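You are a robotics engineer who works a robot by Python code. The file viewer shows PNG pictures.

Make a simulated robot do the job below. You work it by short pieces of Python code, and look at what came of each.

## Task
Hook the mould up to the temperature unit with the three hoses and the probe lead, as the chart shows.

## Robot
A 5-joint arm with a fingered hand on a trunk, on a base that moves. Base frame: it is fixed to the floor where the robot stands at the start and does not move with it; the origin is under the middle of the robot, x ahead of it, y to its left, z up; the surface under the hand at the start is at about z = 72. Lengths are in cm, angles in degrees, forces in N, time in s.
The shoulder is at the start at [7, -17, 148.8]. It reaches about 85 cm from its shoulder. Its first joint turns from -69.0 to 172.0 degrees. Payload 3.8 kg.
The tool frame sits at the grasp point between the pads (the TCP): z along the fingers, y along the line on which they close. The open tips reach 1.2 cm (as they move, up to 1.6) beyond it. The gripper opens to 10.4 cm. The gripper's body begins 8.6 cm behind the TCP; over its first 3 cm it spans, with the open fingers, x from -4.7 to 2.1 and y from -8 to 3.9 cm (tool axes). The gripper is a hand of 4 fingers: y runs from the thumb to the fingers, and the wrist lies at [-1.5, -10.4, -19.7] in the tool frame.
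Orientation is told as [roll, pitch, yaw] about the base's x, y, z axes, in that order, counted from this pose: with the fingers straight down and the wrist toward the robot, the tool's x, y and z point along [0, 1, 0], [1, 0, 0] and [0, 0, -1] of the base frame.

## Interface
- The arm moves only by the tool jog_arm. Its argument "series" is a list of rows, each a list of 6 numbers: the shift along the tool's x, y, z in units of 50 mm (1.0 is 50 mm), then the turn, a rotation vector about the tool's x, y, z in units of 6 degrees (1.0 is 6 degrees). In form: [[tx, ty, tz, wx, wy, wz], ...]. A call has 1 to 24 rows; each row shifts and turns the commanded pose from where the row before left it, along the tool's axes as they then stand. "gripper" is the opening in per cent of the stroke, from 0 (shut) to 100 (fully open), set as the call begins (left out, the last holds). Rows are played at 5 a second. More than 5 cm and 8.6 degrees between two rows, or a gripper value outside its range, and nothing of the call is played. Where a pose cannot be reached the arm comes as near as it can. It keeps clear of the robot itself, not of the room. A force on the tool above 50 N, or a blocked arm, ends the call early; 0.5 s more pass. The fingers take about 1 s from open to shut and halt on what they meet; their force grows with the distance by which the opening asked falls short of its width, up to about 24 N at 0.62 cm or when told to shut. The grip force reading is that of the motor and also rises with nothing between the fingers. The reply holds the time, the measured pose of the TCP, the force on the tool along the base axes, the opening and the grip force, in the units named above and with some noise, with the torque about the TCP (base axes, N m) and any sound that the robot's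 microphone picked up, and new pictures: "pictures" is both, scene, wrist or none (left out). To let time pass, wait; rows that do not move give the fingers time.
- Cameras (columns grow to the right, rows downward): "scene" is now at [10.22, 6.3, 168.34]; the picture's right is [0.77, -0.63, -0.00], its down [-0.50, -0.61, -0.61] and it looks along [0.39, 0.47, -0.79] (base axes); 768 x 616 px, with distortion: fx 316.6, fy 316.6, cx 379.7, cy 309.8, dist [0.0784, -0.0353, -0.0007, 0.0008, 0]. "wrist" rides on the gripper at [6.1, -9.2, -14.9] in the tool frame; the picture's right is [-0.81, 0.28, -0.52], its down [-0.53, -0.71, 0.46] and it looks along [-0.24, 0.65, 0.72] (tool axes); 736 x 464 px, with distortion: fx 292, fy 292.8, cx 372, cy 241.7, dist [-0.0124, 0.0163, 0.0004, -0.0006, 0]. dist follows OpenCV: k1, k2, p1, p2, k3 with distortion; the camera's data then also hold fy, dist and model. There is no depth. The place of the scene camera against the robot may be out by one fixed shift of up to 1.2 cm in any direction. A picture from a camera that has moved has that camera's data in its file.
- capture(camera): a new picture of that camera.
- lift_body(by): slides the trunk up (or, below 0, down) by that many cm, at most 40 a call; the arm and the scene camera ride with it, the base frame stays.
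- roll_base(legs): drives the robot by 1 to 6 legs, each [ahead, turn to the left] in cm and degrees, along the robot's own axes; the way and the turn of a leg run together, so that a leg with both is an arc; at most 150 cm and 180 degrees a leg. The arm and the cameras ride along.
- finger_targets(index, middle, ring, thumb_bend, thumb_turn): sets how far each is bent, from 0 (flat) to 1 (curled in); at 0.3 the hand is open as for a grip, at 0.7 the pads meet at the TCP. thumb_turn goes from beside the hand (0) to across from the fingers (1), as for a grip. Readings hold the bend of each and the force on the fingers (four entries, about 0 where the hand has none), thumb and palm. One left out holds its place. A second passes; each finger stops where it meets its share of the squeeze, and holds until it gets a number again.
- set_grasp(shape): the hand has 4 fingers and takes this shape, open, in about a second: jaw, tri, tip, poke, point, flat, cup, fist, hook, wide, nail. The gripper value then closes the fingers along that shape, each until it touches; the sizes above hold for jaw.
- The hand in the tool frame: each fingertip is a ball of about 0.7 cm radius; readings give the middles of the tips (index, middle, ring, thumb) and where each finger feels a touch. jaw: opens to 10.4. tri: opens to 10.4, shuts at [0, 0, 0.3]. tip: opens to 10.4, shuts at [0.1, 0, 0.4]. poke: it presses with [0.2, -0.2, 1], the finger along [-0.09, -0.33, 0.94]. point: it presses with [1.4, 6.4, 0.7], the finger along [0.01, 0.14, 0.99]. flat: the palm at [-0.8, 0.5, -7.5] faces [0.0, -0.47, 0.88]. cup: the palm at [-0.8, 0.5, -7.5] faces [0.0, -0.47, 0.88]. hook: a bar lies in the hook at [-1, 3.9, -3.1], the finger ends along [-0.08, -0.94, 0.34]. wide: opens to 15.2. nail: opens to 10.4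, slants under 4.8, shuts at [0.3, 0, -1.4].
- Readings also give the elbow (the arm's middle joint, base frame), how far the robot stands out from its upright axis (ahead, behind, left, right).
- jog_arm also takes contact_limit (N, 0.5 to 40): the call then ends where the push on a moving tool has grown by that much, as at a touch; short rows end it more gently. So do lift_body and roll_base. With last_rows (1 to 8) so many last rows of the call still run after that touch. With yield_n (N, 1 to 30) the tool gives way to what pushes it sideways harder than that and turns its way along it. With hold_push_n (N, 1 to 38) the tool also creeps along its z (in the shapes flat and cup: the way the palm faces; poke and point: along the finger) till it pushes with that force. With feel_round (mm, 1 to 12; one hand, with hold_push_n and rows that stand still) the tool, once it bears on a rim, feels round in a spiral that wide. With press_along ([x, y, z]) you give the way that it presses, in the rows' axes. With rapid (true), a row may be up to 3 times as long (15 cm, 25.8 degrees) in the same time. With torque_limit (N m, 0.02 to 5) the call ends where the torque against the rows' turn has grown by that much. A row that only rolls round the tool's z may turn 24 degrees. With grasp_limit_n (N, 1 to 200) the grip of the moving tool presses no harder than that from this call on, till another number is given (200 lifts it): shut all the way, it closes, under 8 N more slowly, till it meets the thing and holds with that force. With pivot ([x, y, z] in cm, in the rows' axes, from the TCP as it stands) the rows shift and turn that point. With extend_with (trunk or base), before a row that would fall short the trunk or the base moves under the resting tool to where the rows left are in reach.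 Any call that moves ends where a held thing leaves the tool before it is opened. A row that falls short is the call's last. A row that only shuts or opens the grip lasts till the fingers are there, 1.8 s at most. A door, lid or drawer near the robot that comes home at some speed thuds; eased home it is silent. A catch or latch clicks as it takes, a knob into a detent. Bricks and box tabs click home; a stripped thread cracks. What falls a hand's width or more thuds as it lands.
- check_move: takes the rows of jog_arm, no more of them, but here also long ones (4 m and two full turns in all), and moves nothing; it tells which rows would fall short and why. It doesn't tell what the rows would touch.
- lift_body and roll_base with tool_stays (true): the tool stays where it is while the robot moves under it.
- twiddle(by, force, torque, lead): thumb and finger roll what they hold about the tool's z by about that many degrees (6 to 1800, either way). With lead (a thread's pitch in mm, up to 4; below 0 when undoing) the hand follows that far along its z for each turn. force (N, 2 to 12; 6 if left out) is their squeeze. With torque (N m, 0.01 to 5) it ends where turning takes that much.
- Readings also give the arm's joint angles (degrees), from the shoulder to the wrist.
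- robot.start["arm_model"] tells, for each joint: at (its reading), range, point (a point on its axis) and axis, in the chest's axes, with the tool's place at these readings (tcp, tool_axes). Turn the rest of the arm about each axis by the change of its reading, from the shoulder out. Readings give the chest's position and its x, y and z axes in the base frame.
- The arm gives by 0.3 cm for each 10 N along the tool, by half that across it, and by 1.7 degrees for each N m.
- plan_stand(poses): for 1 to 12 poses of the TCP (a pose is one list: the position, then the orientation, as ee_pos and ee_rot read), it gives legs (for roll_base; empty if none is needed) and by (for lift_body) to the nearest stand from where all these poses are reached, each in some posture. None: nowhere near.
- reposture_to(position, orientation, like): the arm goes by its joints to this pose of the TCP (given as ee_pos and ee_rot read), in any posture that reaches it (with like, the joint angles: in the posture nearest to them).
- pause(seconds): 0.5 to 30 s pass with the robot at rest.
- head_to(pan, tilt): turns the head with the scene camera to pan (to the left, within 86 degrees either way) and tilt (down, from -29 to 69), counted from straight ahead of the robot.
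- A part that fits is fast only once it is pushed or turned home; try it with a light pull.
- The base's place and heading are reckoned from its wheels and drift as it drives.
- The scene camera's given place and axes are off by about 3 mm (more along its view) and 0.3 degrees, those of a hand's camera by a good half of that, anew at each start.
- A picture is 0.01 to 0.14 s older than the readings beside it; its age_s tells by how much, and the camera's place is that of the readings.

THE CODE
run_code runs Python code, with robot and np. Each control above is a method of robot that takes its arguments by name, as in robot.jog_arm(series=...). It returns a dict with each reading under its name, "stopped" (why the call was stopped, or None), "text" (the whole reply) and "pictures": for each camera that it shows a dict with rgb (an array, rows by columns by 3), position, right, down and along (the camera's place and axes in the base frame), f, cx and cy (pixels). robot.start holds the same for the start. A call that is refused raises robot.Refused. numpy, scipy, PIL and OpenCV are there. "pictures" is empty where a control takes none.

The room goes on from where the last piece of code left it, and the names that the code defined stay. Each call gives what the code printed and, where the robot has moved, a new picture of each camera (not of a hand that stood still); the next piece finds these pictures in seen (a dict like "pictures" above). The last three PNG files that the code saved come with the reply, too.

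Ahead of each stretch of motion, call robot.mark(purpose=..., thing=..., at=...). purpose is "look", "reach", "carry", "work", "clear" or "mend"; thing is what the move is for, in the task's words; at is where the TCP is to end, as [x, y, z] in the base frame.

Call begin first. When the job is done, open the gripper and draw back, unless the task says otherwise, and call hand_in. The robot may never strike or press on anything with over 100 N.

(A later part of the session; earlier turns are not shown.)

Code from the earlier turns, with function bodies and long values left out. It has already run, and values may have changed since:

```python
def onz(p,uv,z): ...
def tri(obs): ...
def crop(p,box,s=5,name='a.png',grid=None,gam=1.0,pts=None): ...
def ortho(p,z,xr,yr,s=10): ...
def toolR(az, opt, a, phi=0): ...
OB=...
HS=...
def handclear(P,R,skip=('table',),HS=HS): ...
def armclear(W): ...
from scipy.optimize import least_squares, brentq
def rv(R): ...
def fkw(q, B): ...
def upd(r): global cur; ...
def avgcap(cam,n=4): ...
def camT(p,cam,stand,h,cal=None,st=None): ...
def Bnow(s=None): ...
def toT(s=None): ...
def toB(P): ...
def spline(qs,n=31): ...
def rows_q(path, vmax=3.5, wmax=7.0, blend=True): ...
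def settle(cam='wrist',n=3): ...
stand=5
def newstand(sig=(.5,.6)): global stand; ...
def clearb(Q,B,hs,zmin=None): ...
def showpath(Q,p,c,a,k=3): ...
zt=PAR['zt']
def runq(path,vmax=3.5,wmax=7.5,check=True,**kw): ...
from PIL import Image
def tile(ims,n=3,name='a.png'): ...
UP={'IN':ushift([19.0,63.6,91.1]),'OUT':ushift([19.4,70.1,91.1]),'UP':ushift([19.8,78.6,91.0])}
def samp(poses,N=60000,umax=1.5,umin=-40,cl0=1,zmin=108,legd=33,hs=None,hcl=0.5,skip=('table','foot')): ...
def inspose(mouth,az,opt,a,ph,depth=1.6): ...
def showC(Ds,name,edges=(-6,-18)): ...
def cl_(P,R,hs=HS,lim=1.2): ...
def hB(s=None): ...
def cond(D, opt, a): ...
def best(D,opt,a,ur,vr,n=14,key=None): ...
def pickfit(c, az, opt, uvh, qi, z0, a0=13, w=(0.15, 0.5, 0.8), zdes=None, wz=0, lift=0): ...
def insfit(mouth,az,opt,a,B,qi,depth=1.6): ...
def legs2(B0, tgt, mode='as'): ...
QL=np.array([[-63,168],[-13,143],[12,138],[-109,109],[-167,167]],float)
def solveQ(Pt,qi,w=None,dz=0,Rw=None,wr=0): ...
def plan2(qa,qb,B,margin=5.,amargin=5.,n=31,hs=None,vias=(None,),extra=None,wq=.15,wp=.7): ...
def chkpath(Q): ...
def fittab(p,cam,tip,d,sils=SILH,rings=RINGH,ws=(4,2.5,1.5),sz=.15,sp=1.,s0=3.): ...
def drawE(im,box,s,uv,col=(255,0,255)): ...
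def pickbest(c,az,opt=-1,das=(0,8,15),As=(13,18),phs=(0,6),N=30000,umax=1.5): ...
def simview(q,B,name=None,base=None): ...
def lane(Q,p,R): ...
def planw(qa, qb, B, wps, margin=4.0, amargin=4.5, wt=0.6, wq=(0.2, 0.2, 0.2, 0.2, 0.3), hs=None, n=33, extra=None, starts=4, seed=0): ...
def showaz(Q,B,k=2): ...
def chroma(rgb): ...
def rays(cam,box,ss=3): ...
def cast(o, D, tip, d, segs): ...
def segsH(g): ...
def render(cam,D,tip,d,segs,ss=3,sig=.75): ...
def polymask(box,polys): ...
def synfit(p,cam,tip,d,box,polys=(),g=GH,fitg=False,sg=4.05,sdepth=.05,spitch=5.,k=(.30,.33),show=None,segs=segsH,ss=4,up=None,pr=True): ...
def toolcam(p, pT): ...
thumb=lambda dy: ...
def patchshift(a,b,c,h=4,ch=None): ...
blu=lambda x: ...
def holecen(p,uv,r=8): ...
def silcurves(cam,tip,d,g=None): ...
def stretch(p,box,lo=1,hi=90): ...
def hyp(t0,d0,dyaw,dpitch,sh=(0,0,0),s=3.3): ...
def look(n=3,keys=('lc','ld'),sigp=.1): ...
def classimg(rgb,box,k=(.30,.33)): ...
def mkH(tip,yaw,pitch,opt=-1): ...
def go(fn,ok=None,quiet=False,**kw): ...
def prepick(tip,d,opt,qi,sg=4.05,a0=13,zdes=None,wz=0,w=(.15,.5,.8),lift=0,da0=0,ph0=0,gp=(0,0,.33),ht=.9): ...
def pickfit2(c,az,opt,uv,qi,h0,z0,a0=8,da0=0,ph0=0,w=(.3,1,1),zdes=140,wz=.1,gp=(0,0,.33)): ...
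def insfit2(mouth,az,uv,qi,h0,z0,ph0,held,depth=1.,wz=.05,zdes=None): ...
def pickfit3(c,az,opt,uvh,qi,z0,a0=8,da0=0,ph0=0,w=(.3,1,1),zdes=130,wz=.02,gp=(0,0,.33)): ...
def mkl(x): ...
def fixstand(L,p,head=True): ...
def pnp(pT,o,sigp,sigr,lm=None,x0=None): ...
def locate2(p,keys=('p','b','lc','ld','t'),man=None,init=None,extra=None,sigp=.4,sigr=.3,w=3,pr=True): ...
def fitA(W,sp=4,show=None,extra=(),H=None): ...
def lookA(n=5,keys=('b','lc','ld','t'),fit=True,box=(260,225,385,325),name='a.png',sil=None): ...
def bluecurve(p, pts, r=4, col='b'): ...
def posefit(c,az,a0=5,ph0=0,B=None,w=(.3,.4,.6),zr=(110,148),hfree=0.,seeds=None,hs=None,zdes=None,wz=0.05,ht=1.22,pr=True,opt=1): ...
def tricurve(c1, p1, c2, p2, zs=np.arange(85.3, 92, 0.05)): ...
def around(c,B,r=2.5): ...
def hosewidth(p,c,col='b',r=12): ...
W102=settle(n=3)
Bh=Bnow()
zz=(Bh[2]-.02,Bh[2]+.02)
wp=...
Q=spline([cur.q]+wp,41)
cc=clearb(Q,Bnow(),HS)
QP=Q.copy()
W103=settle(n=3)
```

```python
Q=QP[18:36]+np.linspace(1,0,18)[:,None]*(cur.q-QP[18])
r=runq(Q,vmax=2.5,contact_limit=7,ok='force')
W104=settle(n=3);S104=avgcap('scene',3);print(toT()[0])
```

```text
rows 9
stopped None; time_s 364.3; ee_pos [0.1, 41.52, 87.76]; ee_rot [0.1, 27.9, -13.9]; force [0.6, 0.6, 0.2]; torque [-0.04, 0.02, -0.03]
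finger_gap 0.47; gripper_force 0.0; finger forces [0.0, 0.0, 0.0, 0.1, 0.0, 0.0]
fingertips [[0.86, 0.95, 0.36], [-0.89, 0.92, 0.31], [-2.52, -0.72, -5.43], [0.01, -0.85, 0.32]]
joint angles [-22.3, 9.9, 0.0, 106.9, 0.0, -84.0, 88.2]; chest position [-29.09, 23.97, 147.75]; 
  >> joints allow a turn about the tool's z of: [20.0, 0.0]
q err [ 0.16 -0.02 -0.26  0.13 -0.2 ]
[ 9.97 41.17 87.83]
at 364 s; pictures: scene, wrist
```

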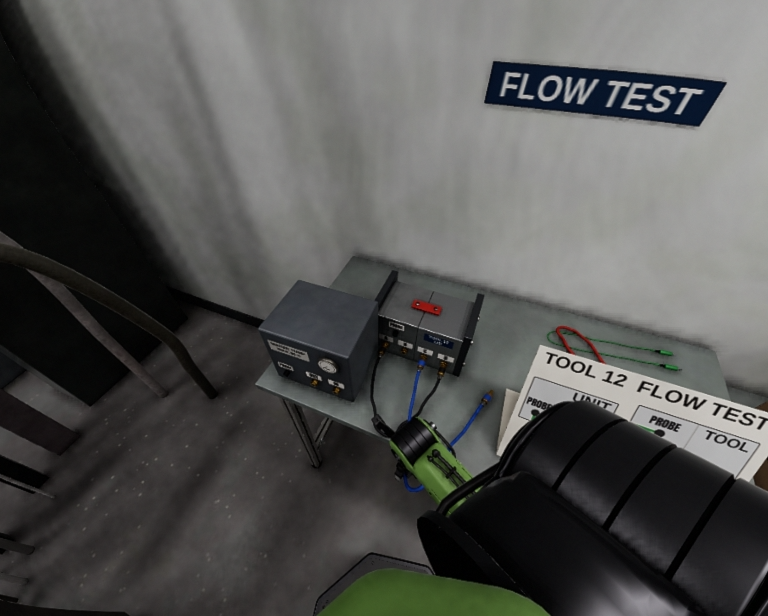

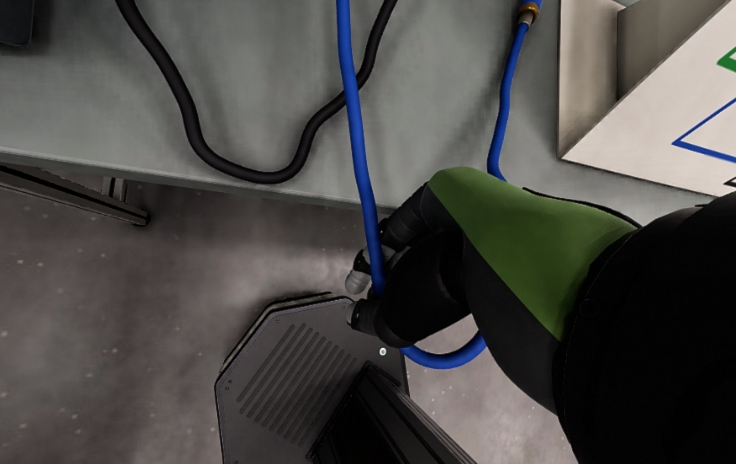

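```python
S104T=camT(S104,'scene',stand,hB());W104T=camT(W104,'wrist',stand,0)
crop(S104,(360,340,520,510),6,'a.png',10,.7)
Image.fromarray(ortho(S104T,85.9,(0,50),(15,65),20)).save('b.png')
crop(W104,(300,0,600,400),3,'c.png',20,.6)
```

```text
at 364 s; pictures: a.png, b.png, c.png
```

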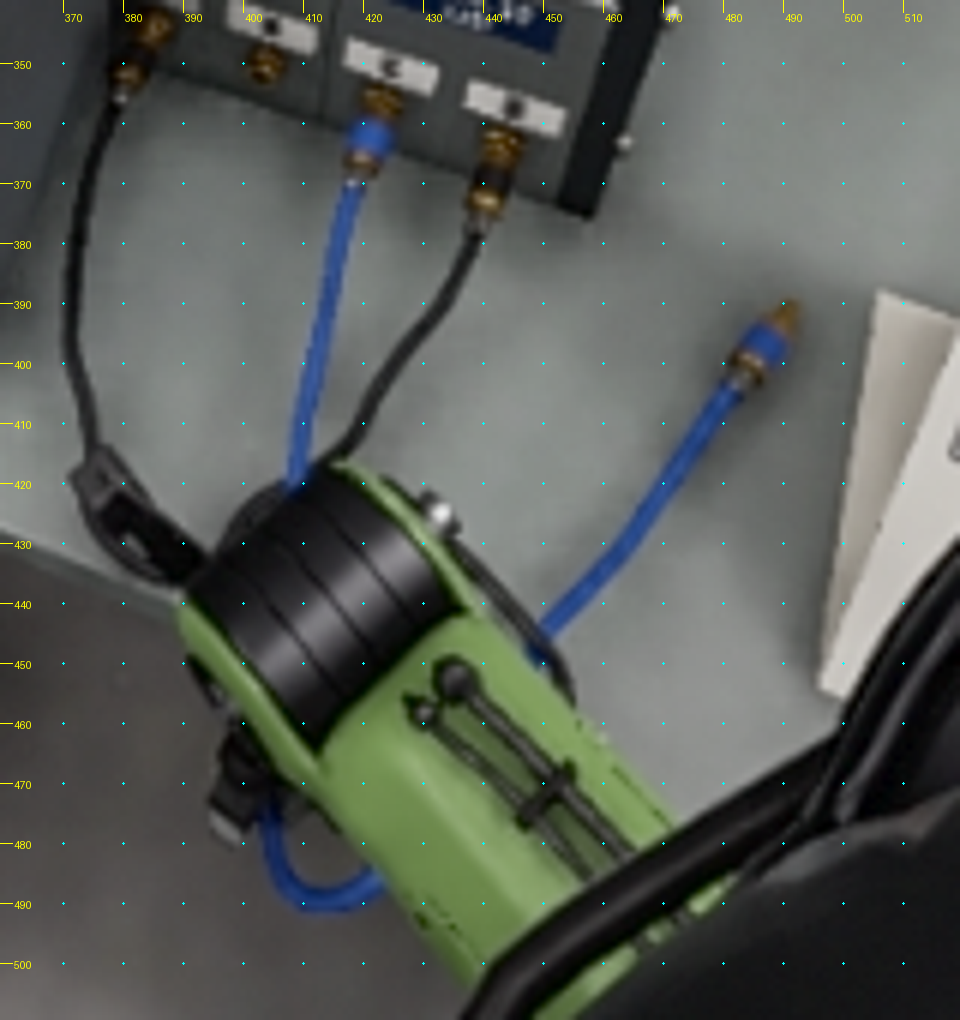

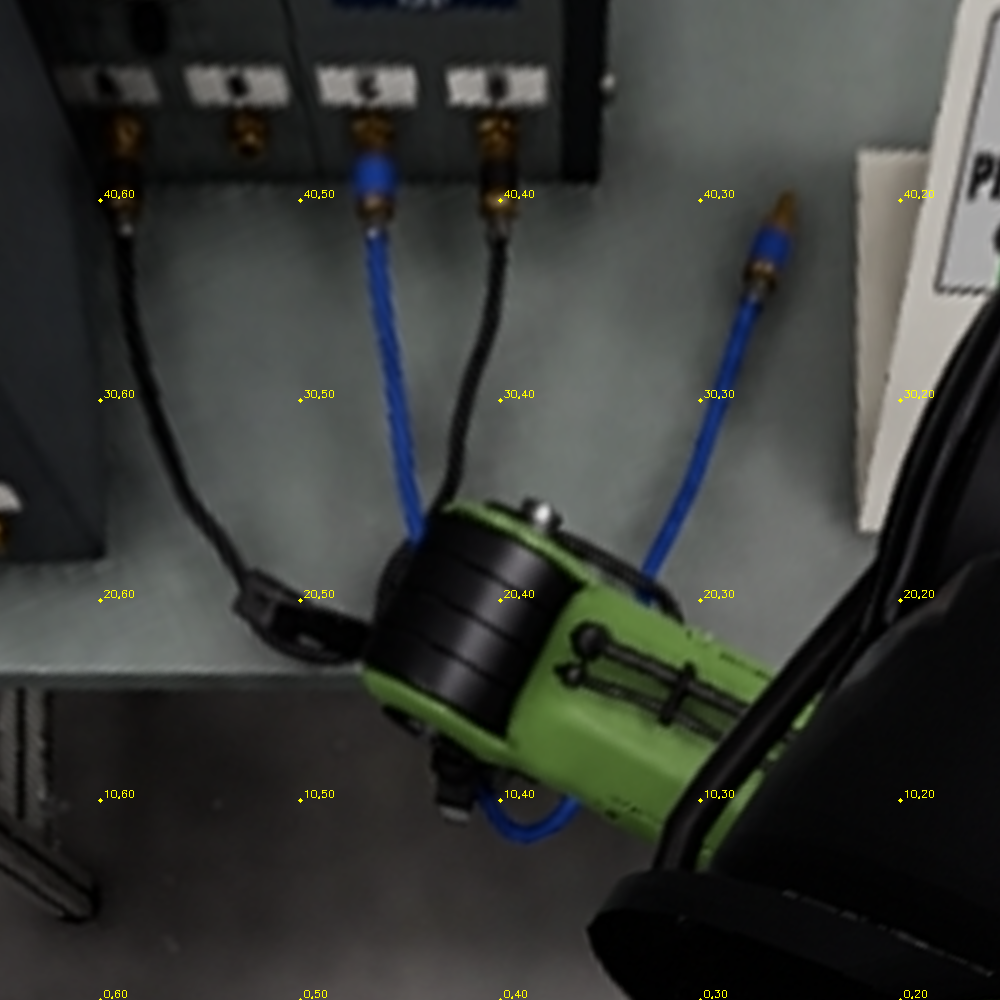

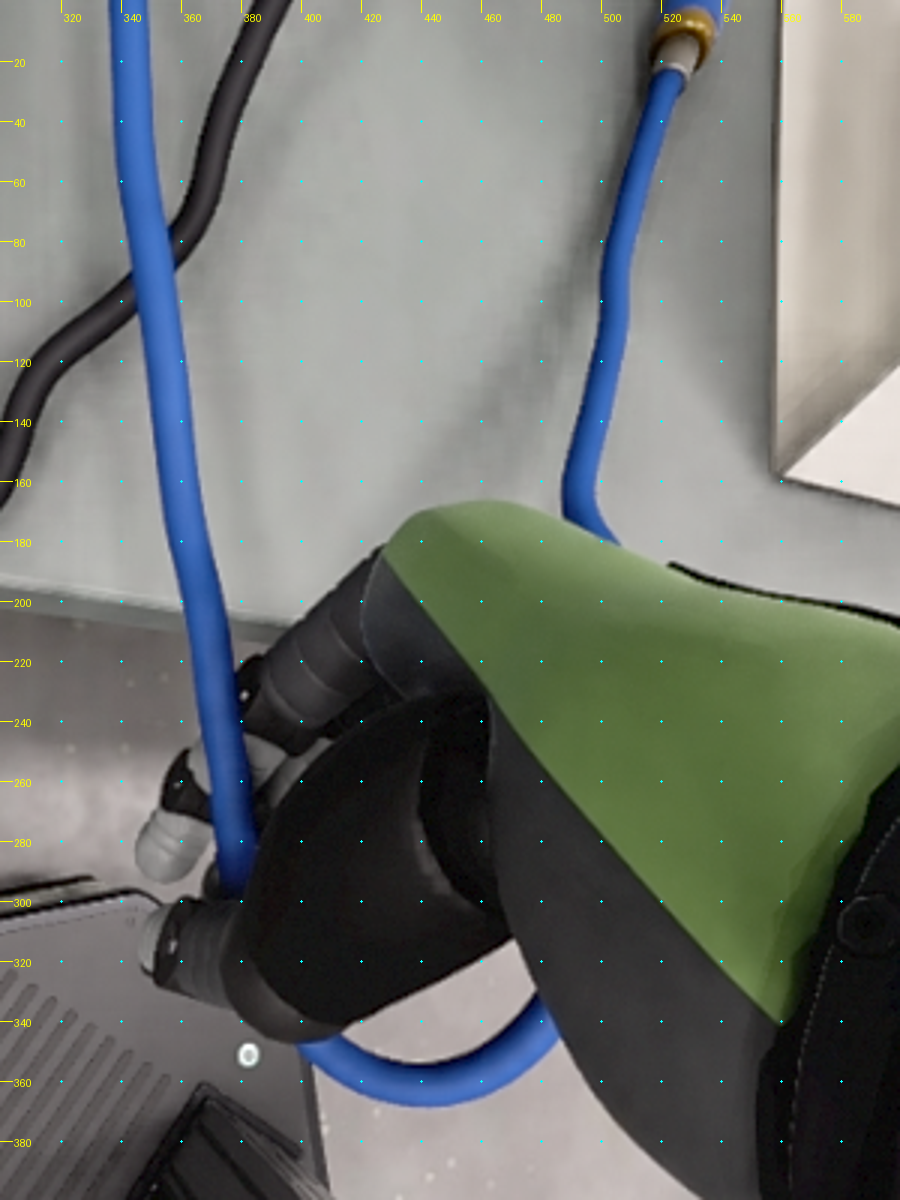

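```python
Bh=Bnow();zz=(Bh[2]-.02,Bh[2]+.02)
wp=[posefit(c,az,a0=0,ph0=ph,B=Bh,zr=zz,w=(.3,.4,.15))[:5] for c,az,ph in (((5.5,41.3,87.8),68,28),((1.5,41.3,87.8),70,30))]
Q=spline([cur.q]+wp,15)
robot.mark(purpose='carry',thing='blue hose (draw its free end to the front)',at=toB([1.5,41.3,87.8]).round(1).tolist())
r=runq(Q,vmax=2.5,contact_limit=7,ok='force')
W105=settle(n=3);S105=avgcap('scene',3);print(toT()[0]);S105T=camT(S105,'scene',stand,hB())
Image.fromarray(ortho(S105T,85.9,(0,50),(15,65),20)).save('b.png')
```

```text
c [ 5.5 41.3 87.8] az 68 -> q [-25.   6. 110. -83.  82.] trunk 147.7 h 57.6 az 68.0 a 0.1 phi 31.6 hand 16.5 arm 20.0 cost 0.1
c [ 1.5 41.3 87.8] az 70 -> q [-28.   2. 111. -82.  78.] trunk 147.7 h 57.6 az 70.0 a 0.1 phi 35.3 hand 19.1 arm 22.0 cost 0.3
rows 5
stopped None; time_s 368.1; ee_pos [-7.98, 40.11, 87.9]; ee_rot [0.4, 35.5, -7.3]; force [4.6, 1.8, 0.0]; torque [-0.03, 0.14, -0.01]
finger_gap 0.44; gripper_force 0.1; finger forces [0.0, 0.0, 0.0, 0.1, 0.0, 0.0]
fingertips [[0.98, 0.97, 0.53], [-0.89, 0.92, 0.31], [-2.52, -0.72, -5.43], [0.01, -0.85, 0.32]]
joint angles [-28.3, 1.7, 0.0, 111.2, 0.0, -82.2, 78.6]; chest position [-28.99, 24.04, 147.7]; 
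  >> joints allow a turn about the tool's z of: [0.0, 0.0]
q err [ 0.01 -0.15  0.17  0.09  0.12]
[ 1.66 41.61 87.98]
at 368 s; pictures: scene, wrist, b.png
```

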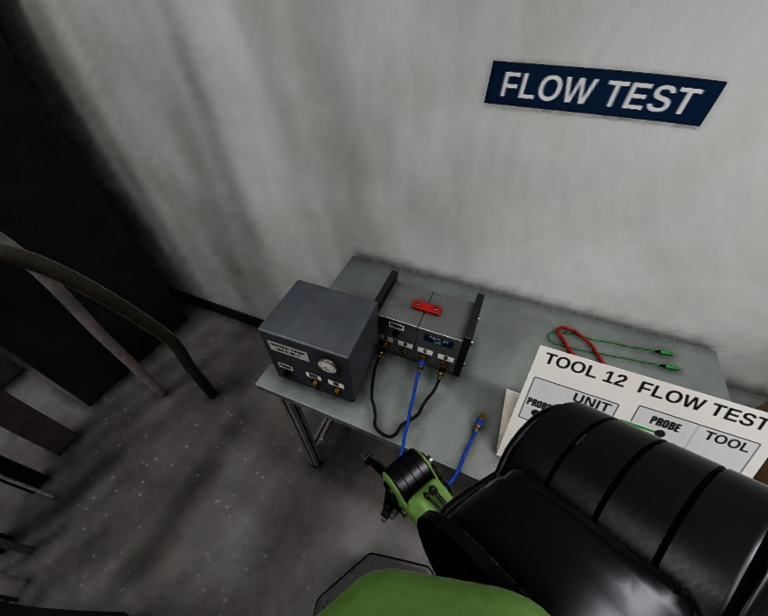

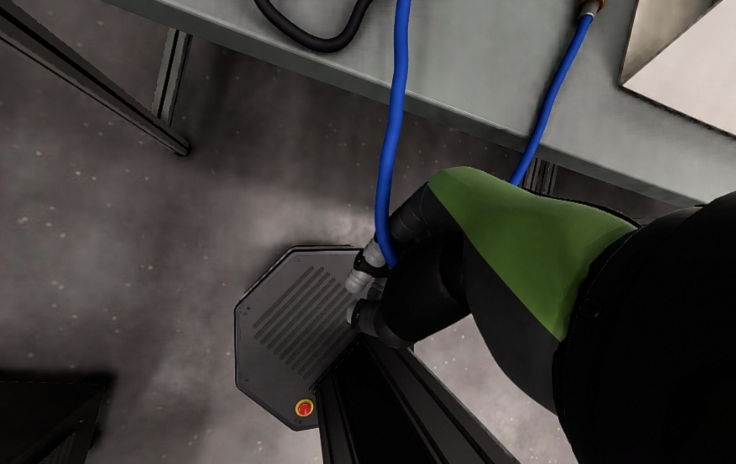

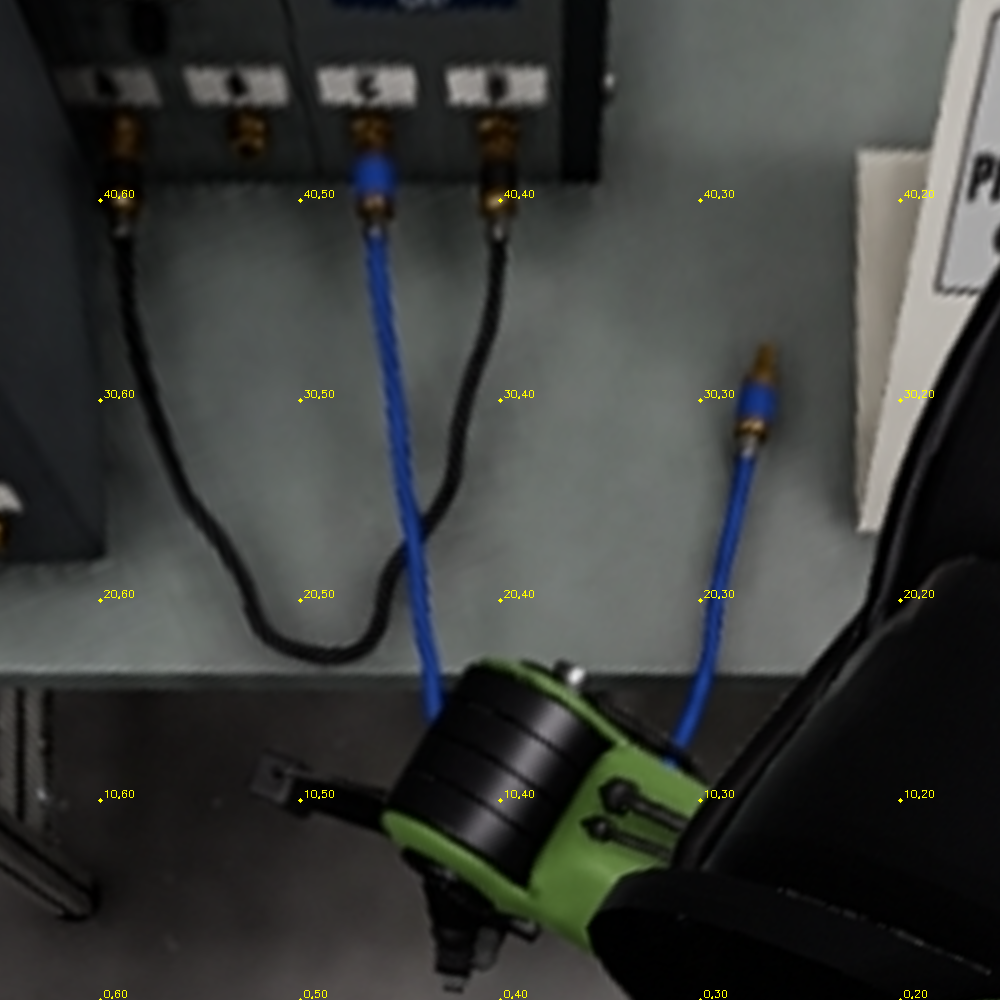

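```python
HS28=HS.copy()
for i0 in (0,10): HS28[i0:i0+7,1]+=np.linspace(.55,.2,7)
HS28[30:37,1]-=np.linspace(.65,.2,7)
for c,az in (((28.5,27.4),-11),((30.5,27),-11),((26.3,28.5),-20),((24.3,30),-30),((26.5,30),-25)):
    x=posefit(c,az,a0=8,ph0=-1,hfree=.05,w=(1,1,1),wz=.005,hs=HS28);B_=Bnow();B_[2]=x[5];B_[3]+=x[9];p_,R_=fkw(x[:5],B_)[:2];print('     ',{k:v for k,v in cl_(p_,R_,HS28,3).items() if k!='table'})
```

```text
c [28.5 27.4] az -11 -> q [  -1.   24.   71. -101.  153.] trunk 148.0 h 55.2 az -11.1 a 8.0 phi -1.3 hand 1.3 arm 9.7 cost 0.5
      {'chart': (1.3, [-0.9, 3.8, -4.0]), 'foot': (2.0, [1.0, 3.0, -0.8])}
c [30.5 27. ] az -11 -> q [  1.  25.  67. -99. 151.] trunk 148.0 h 54.5 az -11.0 a 8.0 phi -1.0 hand 1.6 arm 7.7 cost 0.0
      {'plateR': (2.9, [6.1, -9.2, -14.9]), 'chart': (1.6, [-0.9, 3.3, -5.3]), 'foot': (1.6, [1.0, 3.0, -0.8])}
c [26.3 28.5] az -20 -> q [   2.   20.   70. -106.  159.] trunk 148.0 h 53.1 az -20.0 a 8.0 phi -1.0 hand 2.0 arm 10.4 cost 0.0
      {'chart': (2.0, [1.1, 3.8, -4.0]), 'foot': (2.9, [1.0, 3.4, -1.4])}
c [24.3 30. ] az -30 -> q [   6.   17.   67. -109.  166.] trunk 148.0 h 50.3 az -30.0 a 8.0 phi -1.0 hand 4.0 arm 10.5 cost 0.1
      {}
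c [26.5 30. ] az -25 -> q [   6.   19.   66. -107.  162.] trunk 148.0 h 52.2 az -25.0 a 8.0 phi -1.0 hand 3.6 arm 9.3 cost 0.0
      {}
at 368 s; pictures: none, as the robot has not moved
```

```python
Bh=Bnow();zz=(Bh[2]-.02,Bh[2]+.02)
w1=posefit((3.2,43.5,87.3),70,a0=0,ph0=30,B=Bh,zr=zz,w=(.3,.4,.15))[:5]
w2=posefit((4.3,44,86.3),70,a0=0,ph0=30,B=Bh,zr=zz,w=(.3,.4,.15))[:5]
robot.mark(purpose='clear',thing='blue hose',at=toB([10,41,95]).round(1).tolist())
r=runq(spline([cur.q,w1,w2],9),vmax=2.5)
w3=posefit((5.5,43.6,89.5),68,a0=0,ph0=30,B=Bh,zr=zz,w=(.3,.4,.15))[:5]
w4=posefit((9,42,95),55,a0=0,ph0=25,B=Bh,zr=zz,w=(.3,.4,.15))[:5]
rows,qq=rows_q(spline([cur.q,w3,w4],15),2.5,7)
r=go('jog_arm',series=[[0]*6]*2+rows,gripper=50)
W106=settle(n=3);S106=avgcap('scene',3);print(toT()[0]);S106T=camT(S106,'scene',stand,hB())
Image.fromarray(ortho(S106T,85.9,(0,50),(15,65),20)).save('b.png')
```

```text
c [ 3.2 43.5 87.3] az 70 -> q [-24.   2. 108. -83.  78.] trunk 147.7 h 57.6 az 70.0 a 0.1 phi 35.1 hand 16.5 arm 19.2 cost 0.3
c [ 4.3 44.  86.3] az 70 -> q [-22.   3. 104. -82.  79.] trunk 147.7 h 57.6 az 70.0 a 0.1 phi 34.5 hand 15.4 arm 18.2 cost 0.2
rows 3
stopped None; time_s 369.3; ee_pos [-6.02, 42.95, 86.41]; ee_rot [-0.1, 34.5, -7.3]; force [0.0, 0.0, 0.7]; torque [-0.01, 0.01, 0.01]
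finger_gap 0.56; gripper_force 0.1; finger forces [0.0, 0.0, 0.0, 0.0, 0.0, 0.0]
fingertips [[0.86, 0.87, 0.39], [-0.89, 0.92, 0.31], [-2.52, -0.72, -5.43], [0.01, -0.85, 0.32]]
joint angles [-21.9, 2.6, 0.0, 104.3, 0.0, -81.9, 78.7]; chest position [-29.16, 24.06, 147.71]; 
  >> joints allow a turn about the tool's z of: [0.0, 0.0]
q err [-0.1  -0.05 -0.02  0.02  0.12]
c [ 5.5 43.6 89.5] az 68 -> q [-23.   4. 111. -88.  81.] trunk 147.7 h 57.6 az 68.0 a 0.1 phi 32.9 hand 14.8 arm 18.3 cost 0.1
c [ 9 42 95] az 55 -> q [ -23.   10.  122. -100.   96.] trunk 147.7 h 57.6 az 55.0 a -0.0 phi 28.0 hand 14.0 arm 19.5 cost 0.1
[jog_arm] stopped None; time_s 372.0; ee_pos [-0.71, 42.1, 95.13]; ee_rot [-0.1, 27.9, -21.9]; force [0.4, 0.8, 0.3]; torque [-0.03, 0.0, 0.02]
finger_gap 5.07; gripper_force 0.0; finger forces [0.1, 0.0, 0.1, 0.0, 0.0, 0.1]
fingertips [[0.92, 3.34, 0.45], [-0.88, 3.29, 0.34], [-2.52, -0.72, -5.43], [-0.03, -3.49, 0.28]]
joint angles [-22.8, 9.9, 0.0, 122.5, 0.0, -100.4, 96.1]; chest position [-29.11, 24.08, 147.71]; 
  >> joints allow a turn about the tool's z of: [10.0, -10.0]
[ 9.21 41.82 95.21]
at 373 s; pictures: scene, wrist, b.png
```

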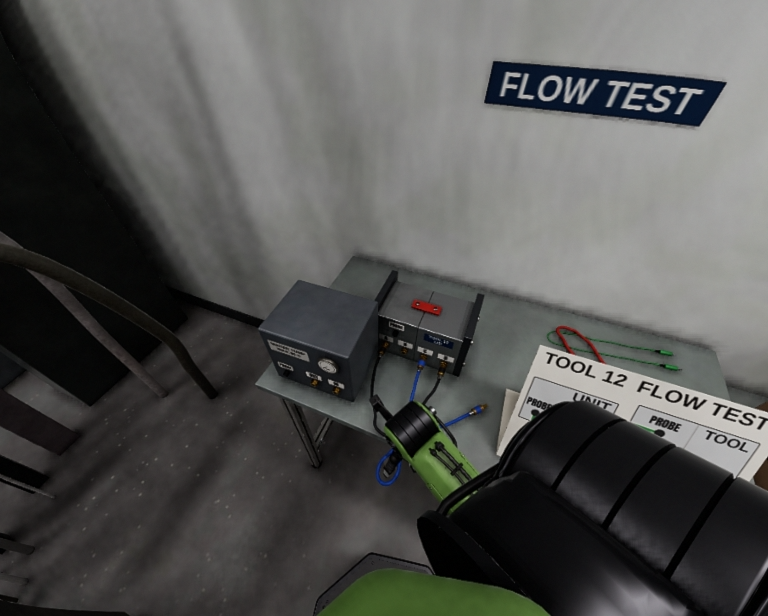

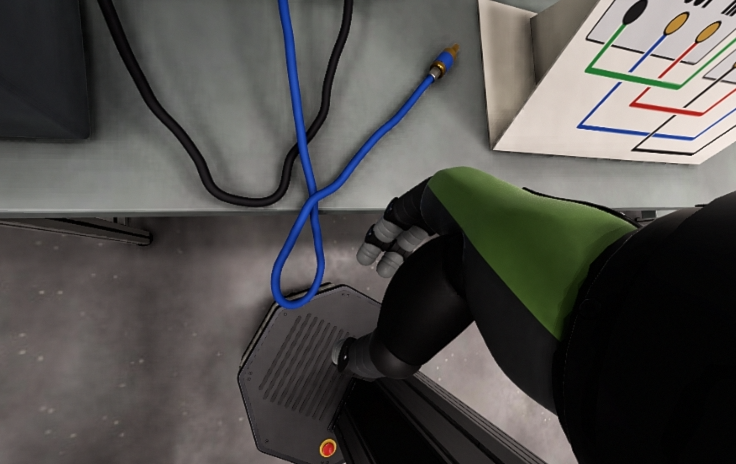

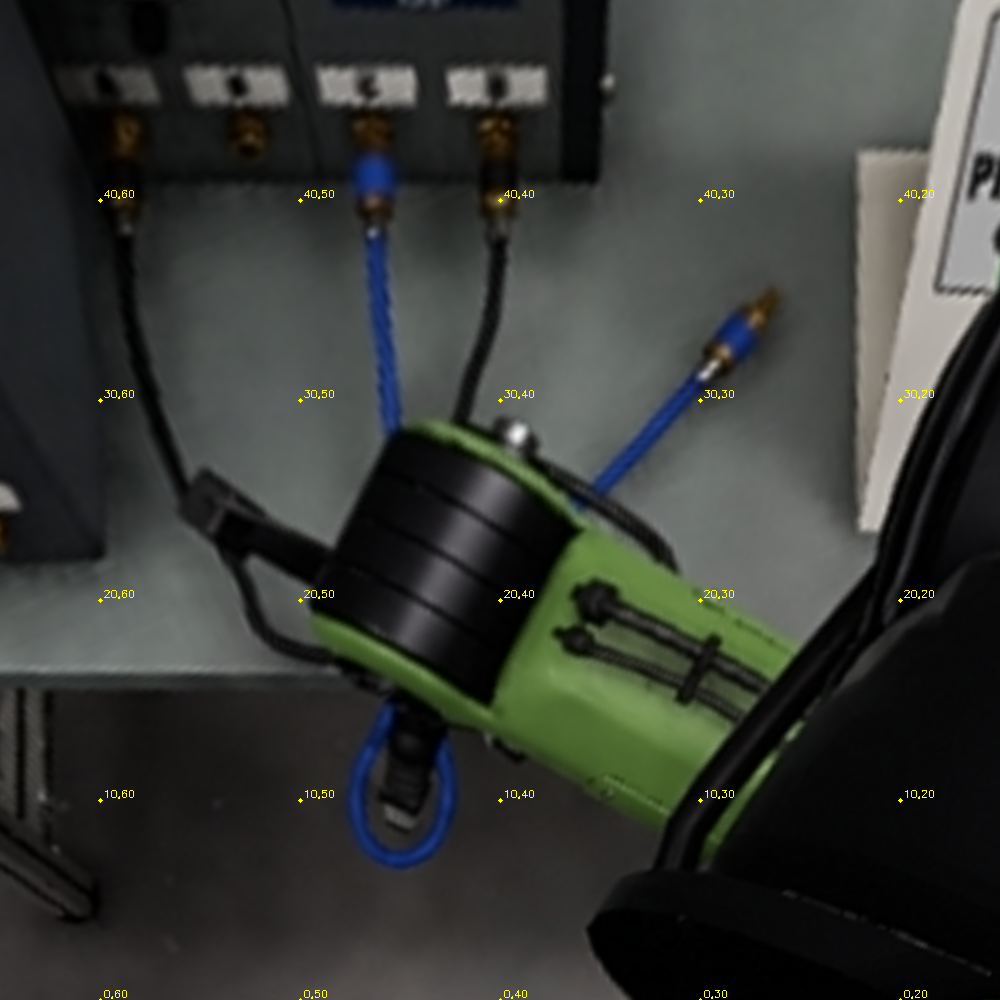

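```python
W106T=camT(W106,'wrist',stand,0)
tile([crop(W106,(270,160,360,250),8,None,10,.6),crop(W106,(400,20,490,110),8,None,10,.7)],2,'a.png')
tb_=onz(W106T,np.array([458,45.]),86.04);rb_=onz(W106T,np.array([431,78.]),86.04);print(tb_,rb_,np.degrees(np.arctan2(*(tb_-rb_)[1::-1])))
for c,az in (((32.1,28.9),-38),((32.1,28.9),-30)):
  for a0 in (8,12):
    x=posefit(c,az,a0=a0,ph0=-1,hfree=.05,w=(1,1,1),wz=.005,hs=HS28,seeds=[[15,15,55,-105,165],[0,30,90,-95,120]]);B_=Bnow();B_[2]=x[5];B_[3]+=x[9];p_,R_=fkw(x[:5],B_)[:2];print('     ',{k:v for k,v in cl_(p_,R_,HS28,3).items() if k!='table'})
```

```text
[35.42 25.73 86.04] [30.92 29.68 86.04] -41.28313653280656
c [32.1 28.9] az -38 -> q [ 23.  18.  44. -98. 164.] trunk 148.0 h 43.9 az -38.9 a 7.9 phi 3.8 hand 0.6 arm 2.2 cost 20.8
      {'mould': (2.5, [6.1, -9.2, -14.9]), 'plateR': (0.6, [6.1, -9.2, -14.9])}
c [32.1 28.9] az -38 -> q [  16.   20.   62. -109.  167.] trunk 143.7 h 45.4 az -37.9 a 12.1 phi 4.0 hand 0.4 arm 3.5 cost 22.8
      {'mould': (2.1, [6.1, -9.2, -14.9]), 'plateR': (0.4, [6.1, -9.2, -14.9])}
c [32.1 28.9] az -30 -> q [ 12.  22.  55. -99. 163.] trunk 148.0 h 52.0 az -28.1 a 12.2 phi 1.2 hand 0.4 arm 5.0 cost 23.1
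      {'mould': (1.0, [6.1, -9.2, -14.9]), 'plateR': (0.4, [6.1, -9.2, -14.9])}
c [32.1 28.9] az -30 -> q [ 11.  23.  55. -99. 166.] trunk 148.0 h 53.9 az -28.7 a 14.7 phi 0.5 hand 0.8 arm 5.3 cost 9.4
      {'mould': (1.2, [6.1, -9.2, -14.9]), 'plateR': (0.8, [6.1, -9.2, -14.9])}
at 373 s; pictures: a.png
```

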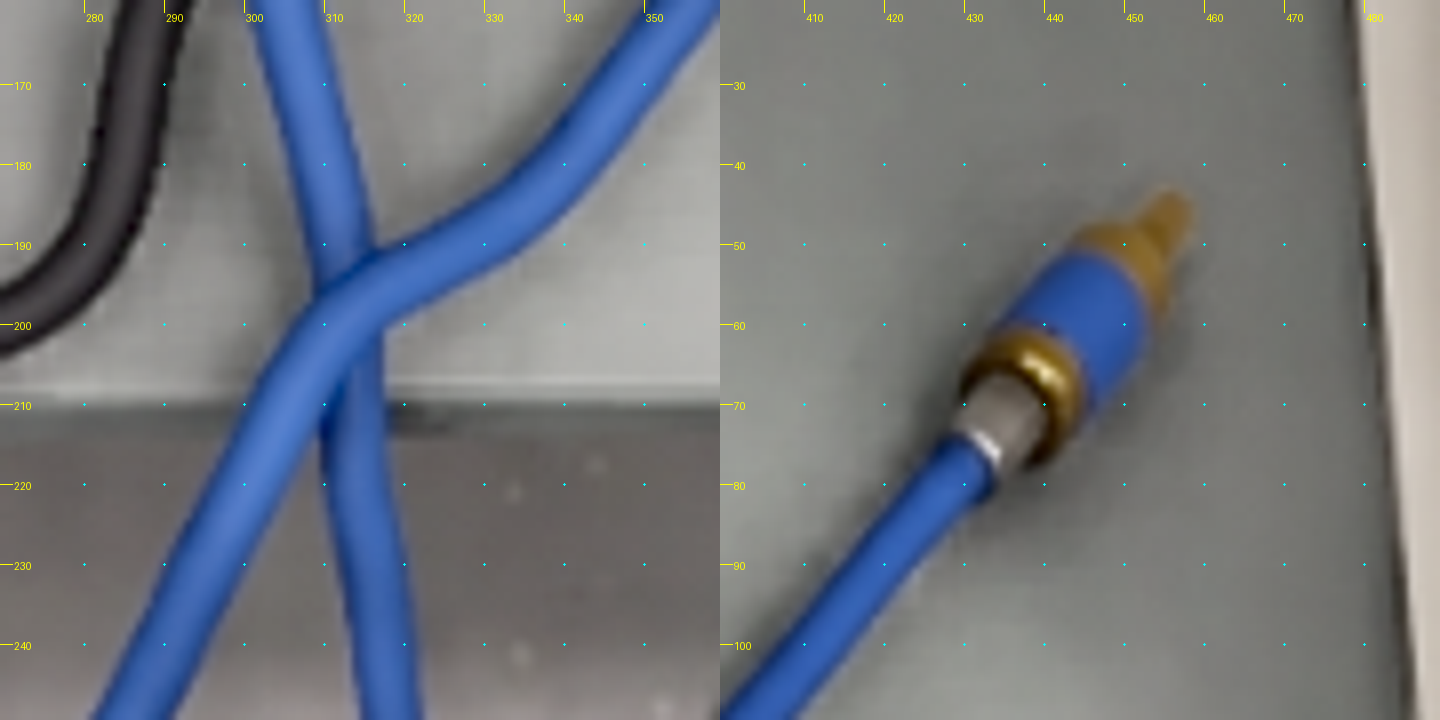

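```python
print(UP)
def portfit(mouth,a,ph,B=None,depth=1.6,az=0.8,wph=.2,move=0.,seeds=None,hs=None,pr=True,opt=1,hw=.02):
    B=Bnow() if B is None else np.array(B,float);hs=HS if hs is None else hs;res=[]
    seeds=seeds or [[0,30,90,-95,130],[20,20,60,-80,120],[-20,50,110,-70,150],[20,10,70,-100,100],[-40,48,115,-28,-124]]
    for qi in seeds:
      for h0 in (60,90):
        def f(x):
            P,Rw=inspose(mouth,az,opt,a,x[7],depth);Bx=[B[0]+x[8],B[1]+x[9],x[5],x[6]];p,R,W,_=fkw(x[:5],Bx)
            ac=armclear(W[None])[0]
            return np.r_[20*(p-P),400*rv(R@Rw.T),wph*(x[7]-ph),hw*(x[6]-B[3]),3*np.clip(QL[:,0]+4-x[:5],0,None),3*np.clip(x[:5]-QL[:,1]+4,0,None),5*max(0,x[5]-147.5),4*max(0,3-ac),x[8:]*(move or 20),5*max(0,Bx[0]-1.5)]
        s=least_squares(f,np.r_[qi,140,h0,ph,0,0]);res.append((s.cost,s.x))
    res.sort(key=lambda r:r[0]);x=res[0][1];Bx=[B[0]+x[8],B[1]+x[9],x[5],x[6]];p,R,W,_=fkw(x[:5],Bx)
    if pr: print('a',a,'q',x[:5].round(0),'B',np.round(Bx,1),'phi %.1f'%x[7],'arm %.1f'%armclear(W[None])[0],{k:v[0] for k,v in cl_(p,R,hs,2.5).items()},'cost %.1f'%res[0][0])
    return x
for a_ in (11,15):
    for ph in (15,30,45): portfit(UP['OUT'],a_,ph)
print('with base shift')
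for ph in (20,30): portfit(UP['OUT'],13,ph,move=.1,wph=1)
W102T=camT(W102,'wrist',stand,0)
for uw,us in (((527,158),(463.6,363.2)),((548,139),(471.3,342.))):
    print(tri([W102T,S104T],[np.array(uw,float),np.array(us,float)]) if 0 else '', )
tile([crop(W102,(480,70,610,190),6,None,10,.6),crop(S104,(440,300,500,385),9,None,10,.6)],2,'a.png')
```

```text
{'IN': array([20.2 , 63.41, 91.1 ]), 'OUT': array([20.13, 69.92, 91.1 ]), 'UP': array([19.91, 78.43, 91.  ])}
a 11 q [  12.    6.  101. -105.  163.] B [-22.7  30.6 136.   67.9] phi 43.4 arm 4.8 {'unit': -0.5, 'gauge': 1.7} cost 16.9
a 11 q [  12.    5.  102. -105.  163.] B [-22.7  30.6 135.7  67.5] phi 44.0 arm 4.8 {'unit': -0.6, 'gauge': 1.8} cost 4.1
a 11 q [  12.    5.  103. -105.  163.] B [-22.7  30.6 135.1  67. ] phi 45.1 arm 4.7 {'unit': -0.6, 'gauge': 1.8} cost 0.0
a 15 q [  12.    1.  117. -105.  163.] B [-22.8  30.6 127.1  62.9] phi 58.7 arm 5.2 {'unit': -0.4, 'gauge': 0.8} cost 39.5
a 15 q [  12.    1.  117. -105.  163.] B [-22.7  30.6 126.8  62.7] phi 59.2 arm 5.2 {'unit': -0.3, 'gauge': 0.8} cost 17.6
a 15 q [  12.    1.  118. -105.  163.] B [-22.7  30.6 126.5  62.5] phi 59.7 arm 5.2 {'unit': -0.3, 'gauge': 0.8} cost 4.4
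with base shift
a 13 q [  22.   18.   70. -105.  163.] B [-30.5  32.2 143.3  76. ] phi 20.0 arm 5.6 {'unit': 0.1, 'gauge': 1.9} cost 0.4
a 13 q [  17.   13.   84. -105.  163.] B [-28.5  32.4 140.6  70.9] phi 30.0 arm 5.7 {'unit': 0.3, 'gauge': 2.0} cost 0.2


at 373 s; pictures: a.png
```

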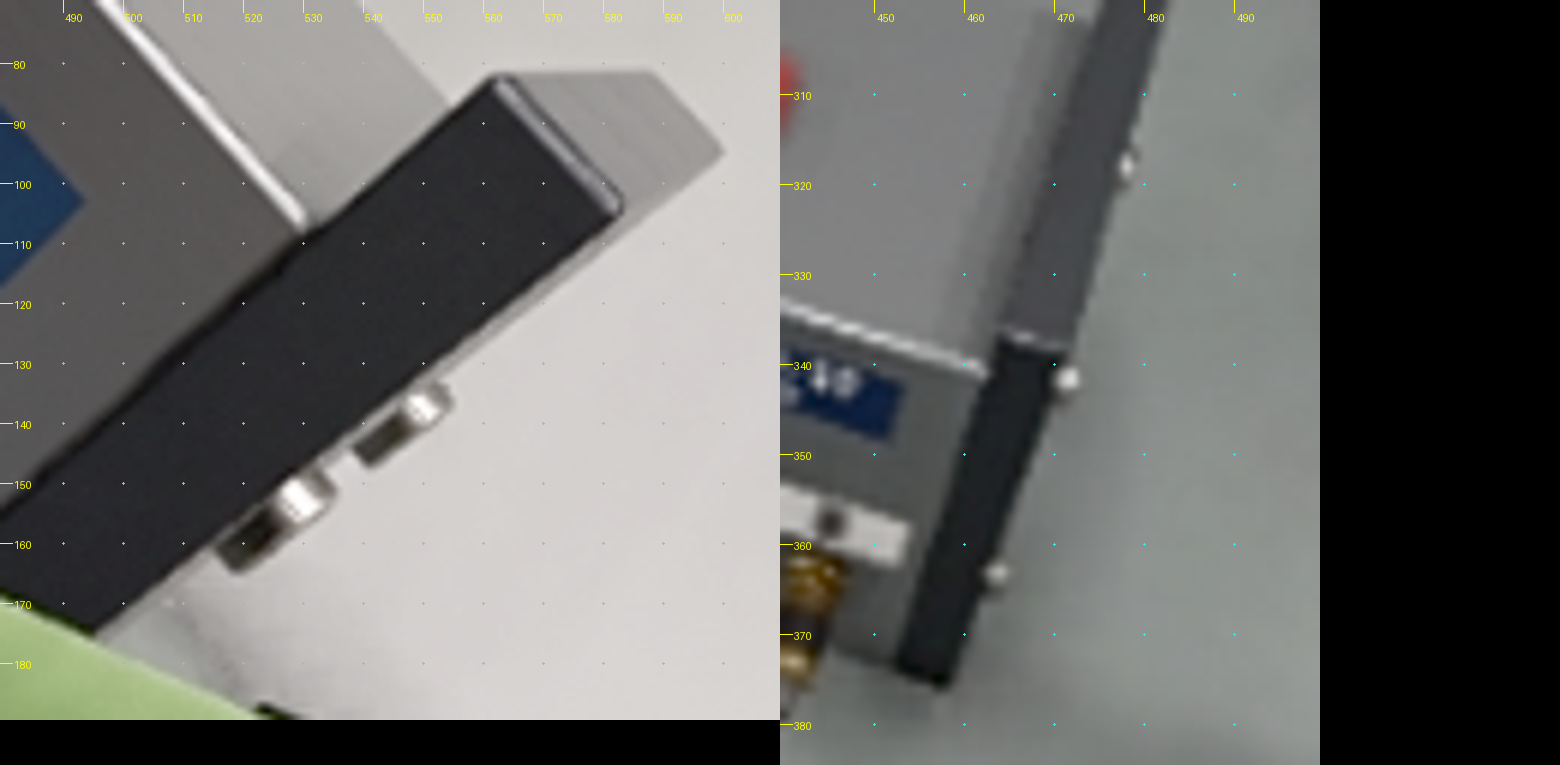

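```python
print(tri([(W102T,(526,157)),(S104T,(471.3,342))]))
def gridfit(posef,us,vs,seeds,hs=HS,zmax=148.,m=3.,acl=2.5):
    out={}
    for u_ in us:
        row=''
        for v_ in vs:
            best_=None
            for qi,h0 in seeds:
                def f(x):
                    P,Rw,pen=posef(x[7:]);p,R,W,_=fkw(x[:5],[u_,v_,x[5],x[6]])
                    return np.r_[20*(p-P),400*rv(R@Rw.T),pen,3*np.clip(QL[:,0]+m-x[:5],0,None),3*np.clip(x[:5]-QL[:,1]+m,0,None),5*max(0,x[5]-zmax),4*max(0,acl-armclear(W[None])[0]),.01*(x[4]-120)]
                s=least_squares(f,np.r_[qi,142,h0,0,0,0],max_nfev=60)
                if best_ is None or s.cost<best_[0]: best_=(s.cost,s.x)
            out[(u_,v_)]=best_;x=best_[1]
            row+=' | %5.1f h%3.0f z%3.0f q4%4.0f q5%4.0f'%(min(best_[0],999),x[6],x[5],x[3],x[4])
        print('u%4.0f'%u_,row)
    return out
def pf_pick(y):
    Rw=toolR(-41+y[0],1,8+y[1],2+y[2]);return np.array([32.3,28.4,zt+1.22]),Rw,np.r_[.6*y[0],1*y[1],1*y[2]]
def pf_out(y):
    P,Rw=inspose(UP['OUT'],.8,1,13,28+y[2],1.6);return P,Rw,np.r_[y[0],y[1],.25*y[2]]
vs_=(22,28,34,40,46)
print('v',vs_);G1=gridfit(pf_pick,(-20,-23,-26,-29,-32),vs_,[([20,18,46,-100,163],44)])
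G2=gridfit(pf_out,(-23,-26,-29,-32,-35),vs_+(52,),[([17,13,84,-105,160],70)])
```

```text
(array([44.13, 34.58, 98.73]), [array([-1.4, -1.4]), array([0.6, 0.2])])
v (22, 28, 34, 40, 46)
u -20  |  18.2 h 49 z146 q4-106 q5 164 |   7.9 h 46 z146 q4-106 q5 164 |   3.7 h 42 z146 q4-106 q5 164 |   3.7 h 37 z146 q4-106 q5 160 |   3.7 h 33 z144 q4-106 q5 155
u -23  |  10.8 h 50 z144 q4-106 q5 164 |   4.6 h 46 z145 q4-106 q5 164 |   3.7 h 42 z145 q4-106 q5 162 |   3.7 h 37 z144 q4-106 q5 157 |   3.7 h 33 z143 q4-106 q5 152
u -26  |   5.9 h 50 z142 q4-106 q5 164 |   3.7 h 46 z143 q4-106 q5 164 |   3.7 h 42 z143 q4-106 q5 160 |   3.7 h 38 z142 q4-106 q5 155 |   3.7 h 34 z141 q4-106 q5 150
u -29  |   3.8 h 51 z140 q4-106 q5 164 |   3.7 h 47 z140 q4-106 q5 161 |   3.7 h 43 z141 q4-106 q5 157 |   3.7 h 39 z140 q4-106 q5 153 |   3.7 h 35 z139 q4-106 q5 148
u -32  |   3.7 h 52 z137 q4-106 q5 162 |   3.7 h 48 z138 q4-106 q5 159 |   3.7 h 44 z138 q4-106 q5 155 |   3.7 h 40 z137 q4-106 q5 151 |   3.6 h 36 z136 q4-106 q5 146
u -23  |  35.9 h 66 z123 q4-106 q5 165 |  18.4 h 67 z130 q4-106 q5 164 |   8.4 h 67 z136 q4-106 q5 164 |   2.8 h 67 z140 q4-106 q5 164 |   0.3 h 67 z142 q4-106 q5 164 |   0.1 h 63 z143 q4-106 q5 162
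u -26  |  14.5 h 69 z129 q4-106 q5 165 |   5.6 h 69 z135 q4-106 q5 164 |   1.3 h 70 z140 q4-106 q5 164 |   0.1 h 69 z143 q4-106 q5 164 |   0.1 h 65 z143 q4-106 q5 161 |   0.1 h 60 z143 q4-106 q5 157
u -29  |   1.4 h 75 z134 q4-106 q5 164 |   0.1 h 74 z139 q4-106 q5 164 |   0.1 h 71 z141 q4-106 q5 162 |   0.1 h 67 z142 q4-106 q5 160 |   0.1 h 62 z142 q4-106 q5 157 |   0.1 h 57 z142 q4-106 q5 153
u -32  |   0.1 h 76 z134 q4-106 q5 162 |   0.1 h 72 z138 q4-106 q5 161 |   0.1 h 68 z140 q4-106 q5 159 |   0.1 h 64 z141 q4-106 q5 156 |   0.1 h 59 z141 q4-106 q5 153 |   0.0 h 54 z141 q4-106 q5 149
u -35  |   0.1 h 75 z132 q4-106 q5 159 |   0.1 h 71 z136 q4-106 q5 157 |   0.1 h 66 z138 q4-106 q5 156 |   0.1 h 62 z139 q4-106 q5 153 |   0.0 h 57 z140 q4-106 q5 150 |   0.0 h 51 z140 q4-106 q5 145
at 373 s; pictures: none, as the robot has not moved
```

```python
def detail(posef,Bxy,qi,h0,hs=HS28,zmax=148.,m=3.,acl=3.5,hcl=1.2,extra=None,skip=('table','foot'),pr=True,hfix=None,zfix=None):
    def f(x):
        P,Rw,pen=posef(x[7:]);p,R,W,_=fkw(x[:5],[Bxy[0],Bxy[1],x[5],x[6]])
        return np.r_[20*(p-P),400*rv(R@Rw.T),pen,3*np.clip(QL[:,0]+m-x[:5],0,None),3*np.clip(x[:5]-QL[:,1]+m,0,None),5*max(0,x[5]-zmax),1.5*max(0,acl-armclear(W[None])[0]),3*max(0,hcl-handclear(p,R,skip,hs)),0 if hfix is None else 10*(x[6]-hfix),0 if zfix is None else 10*(x[5]-zfix),0 if extra is None else extra(x)]
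    s=least_squares(f,np.r_[qi,142,h0,0,0,0],max_nfev=200);x=s.x;p,R,W,_=fkw(x[:5],[Bxy[0],Bxy[1],x[5],x[6]])
    if pr: print(np.round(Bxy,1),'q',x[:5].round(0),'z %.1f h %.1f'%(x[5],x[6]),'dev',x[7:].round(1),'arm %.1f'%armclear(W[None])[0],{k:v[0] for k,v in cl_(p,R,hs,2.5).items() if k!='table'},'cost %.1f'%s.cost)
    return x
for Bxy in ((-22.7,30.6),(-28,24),(-30,22),(-29,28),(-27,36)):
    detail(pf_pick,Bxy,[20,18,46,-100,163],44,zmax=144.5)
    detail(pf_out,Bxy,[17,13,84,-105,160],70,hs=HS,hcl=0)
```

```text
[-22.7  30.6] q [  21.   18.   54. -106.  164.] z 144.7 h 42.4 dev [1.3 0.2 1.8] arm 1.8 {'plateR': 1.0} cost 6.0
[-22.7  30.6] q [  12.    5.  109. -106.  164.] z 132.5 h 66.8 dev [-0.   0.  20.7] arm 5.1 {'unit': -0.6, 'gauge': 1.7} cost 16.2
[-28  24] q [  34.   20.   40. -106.  164.] z 140.5 h 47.8 dev [1.4 0.3 1.4] arm 1.8 {'plateR': 0.9} cost 5.3
[-28  24] q [  28.   11.   81. -106.  164.] z 134.5 h 72.3 dev [-0.   0.   8.6] arm 5.6 {'unit': 0.1, 'gauge': 2.1} cost 2.9
[-30  22] q [ 44.  24.  15. -92. 164.] z 141.6 h 53.1 dev [1.3 0.4 1.4] arm 1.7 {'plateR': 0.9} cost 5.2
[-30  22] q [  34.   16.   66. -106.  164.] z 135.8 h 77.5 dev [-0.  0. -0.] arm 5.7 {'unit': 0.3, 'gauge': 1.9} cost 0.0
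[-29  28] q [ 39.  23.  19. -90. 162.] z 144.5 h 48.9 dev [0.9 0.6 1.4] arm 1.7 {'plateR': 0.9} cost 5.2
[-29  28] q [  24.   15.   76. -106.  164.] z 139.2 h 74.4 dev [ 0.  0. -0.] arm 5.7 {'unit': 0.3, 'gauge': 1.9} cost 0.0
[-27  36] q [  25.   22.   50. -106.  158.] z 141.8 h 39.7 dev [0.9 0.6 1.4] arm 1.7 {'plateR': 0.9} cost 5.2
[-27  36] q [  11.   13.   90. -106.  164.] z 142.1 h 70.9 dev [ 0.  -0.   0.3] arm 5.7 {'unit': 0.3, 'gauge': 1.9} cost 0.0
at 373 s; pictures: none, as the robot has not moved
```

```python
robot.mark(purpose='reach',thing='free plug of the blue hose',at=toB([32.3,28.4,86.4]).round(1).tolist())
r=go('roll_base',legs=[[0,-14.3]],quiet=True);newstand()
W107=settle(n=3);S107=avgcap('scene',3);print(Bnow(),toT()[0])
W107T=camT(W107,'wrist',stand,0);S107T=camT(S107,'scene',stand,hB())
Image.fromarray(ortho(S107T,85.9,(0,50),(15,65),20)).save('b.png')
```

```text
[-22.76  30.57 147.71  43.17] [10.84 33.64 95.13]
at 374 s; pictures: scene, wrist, b.png
```

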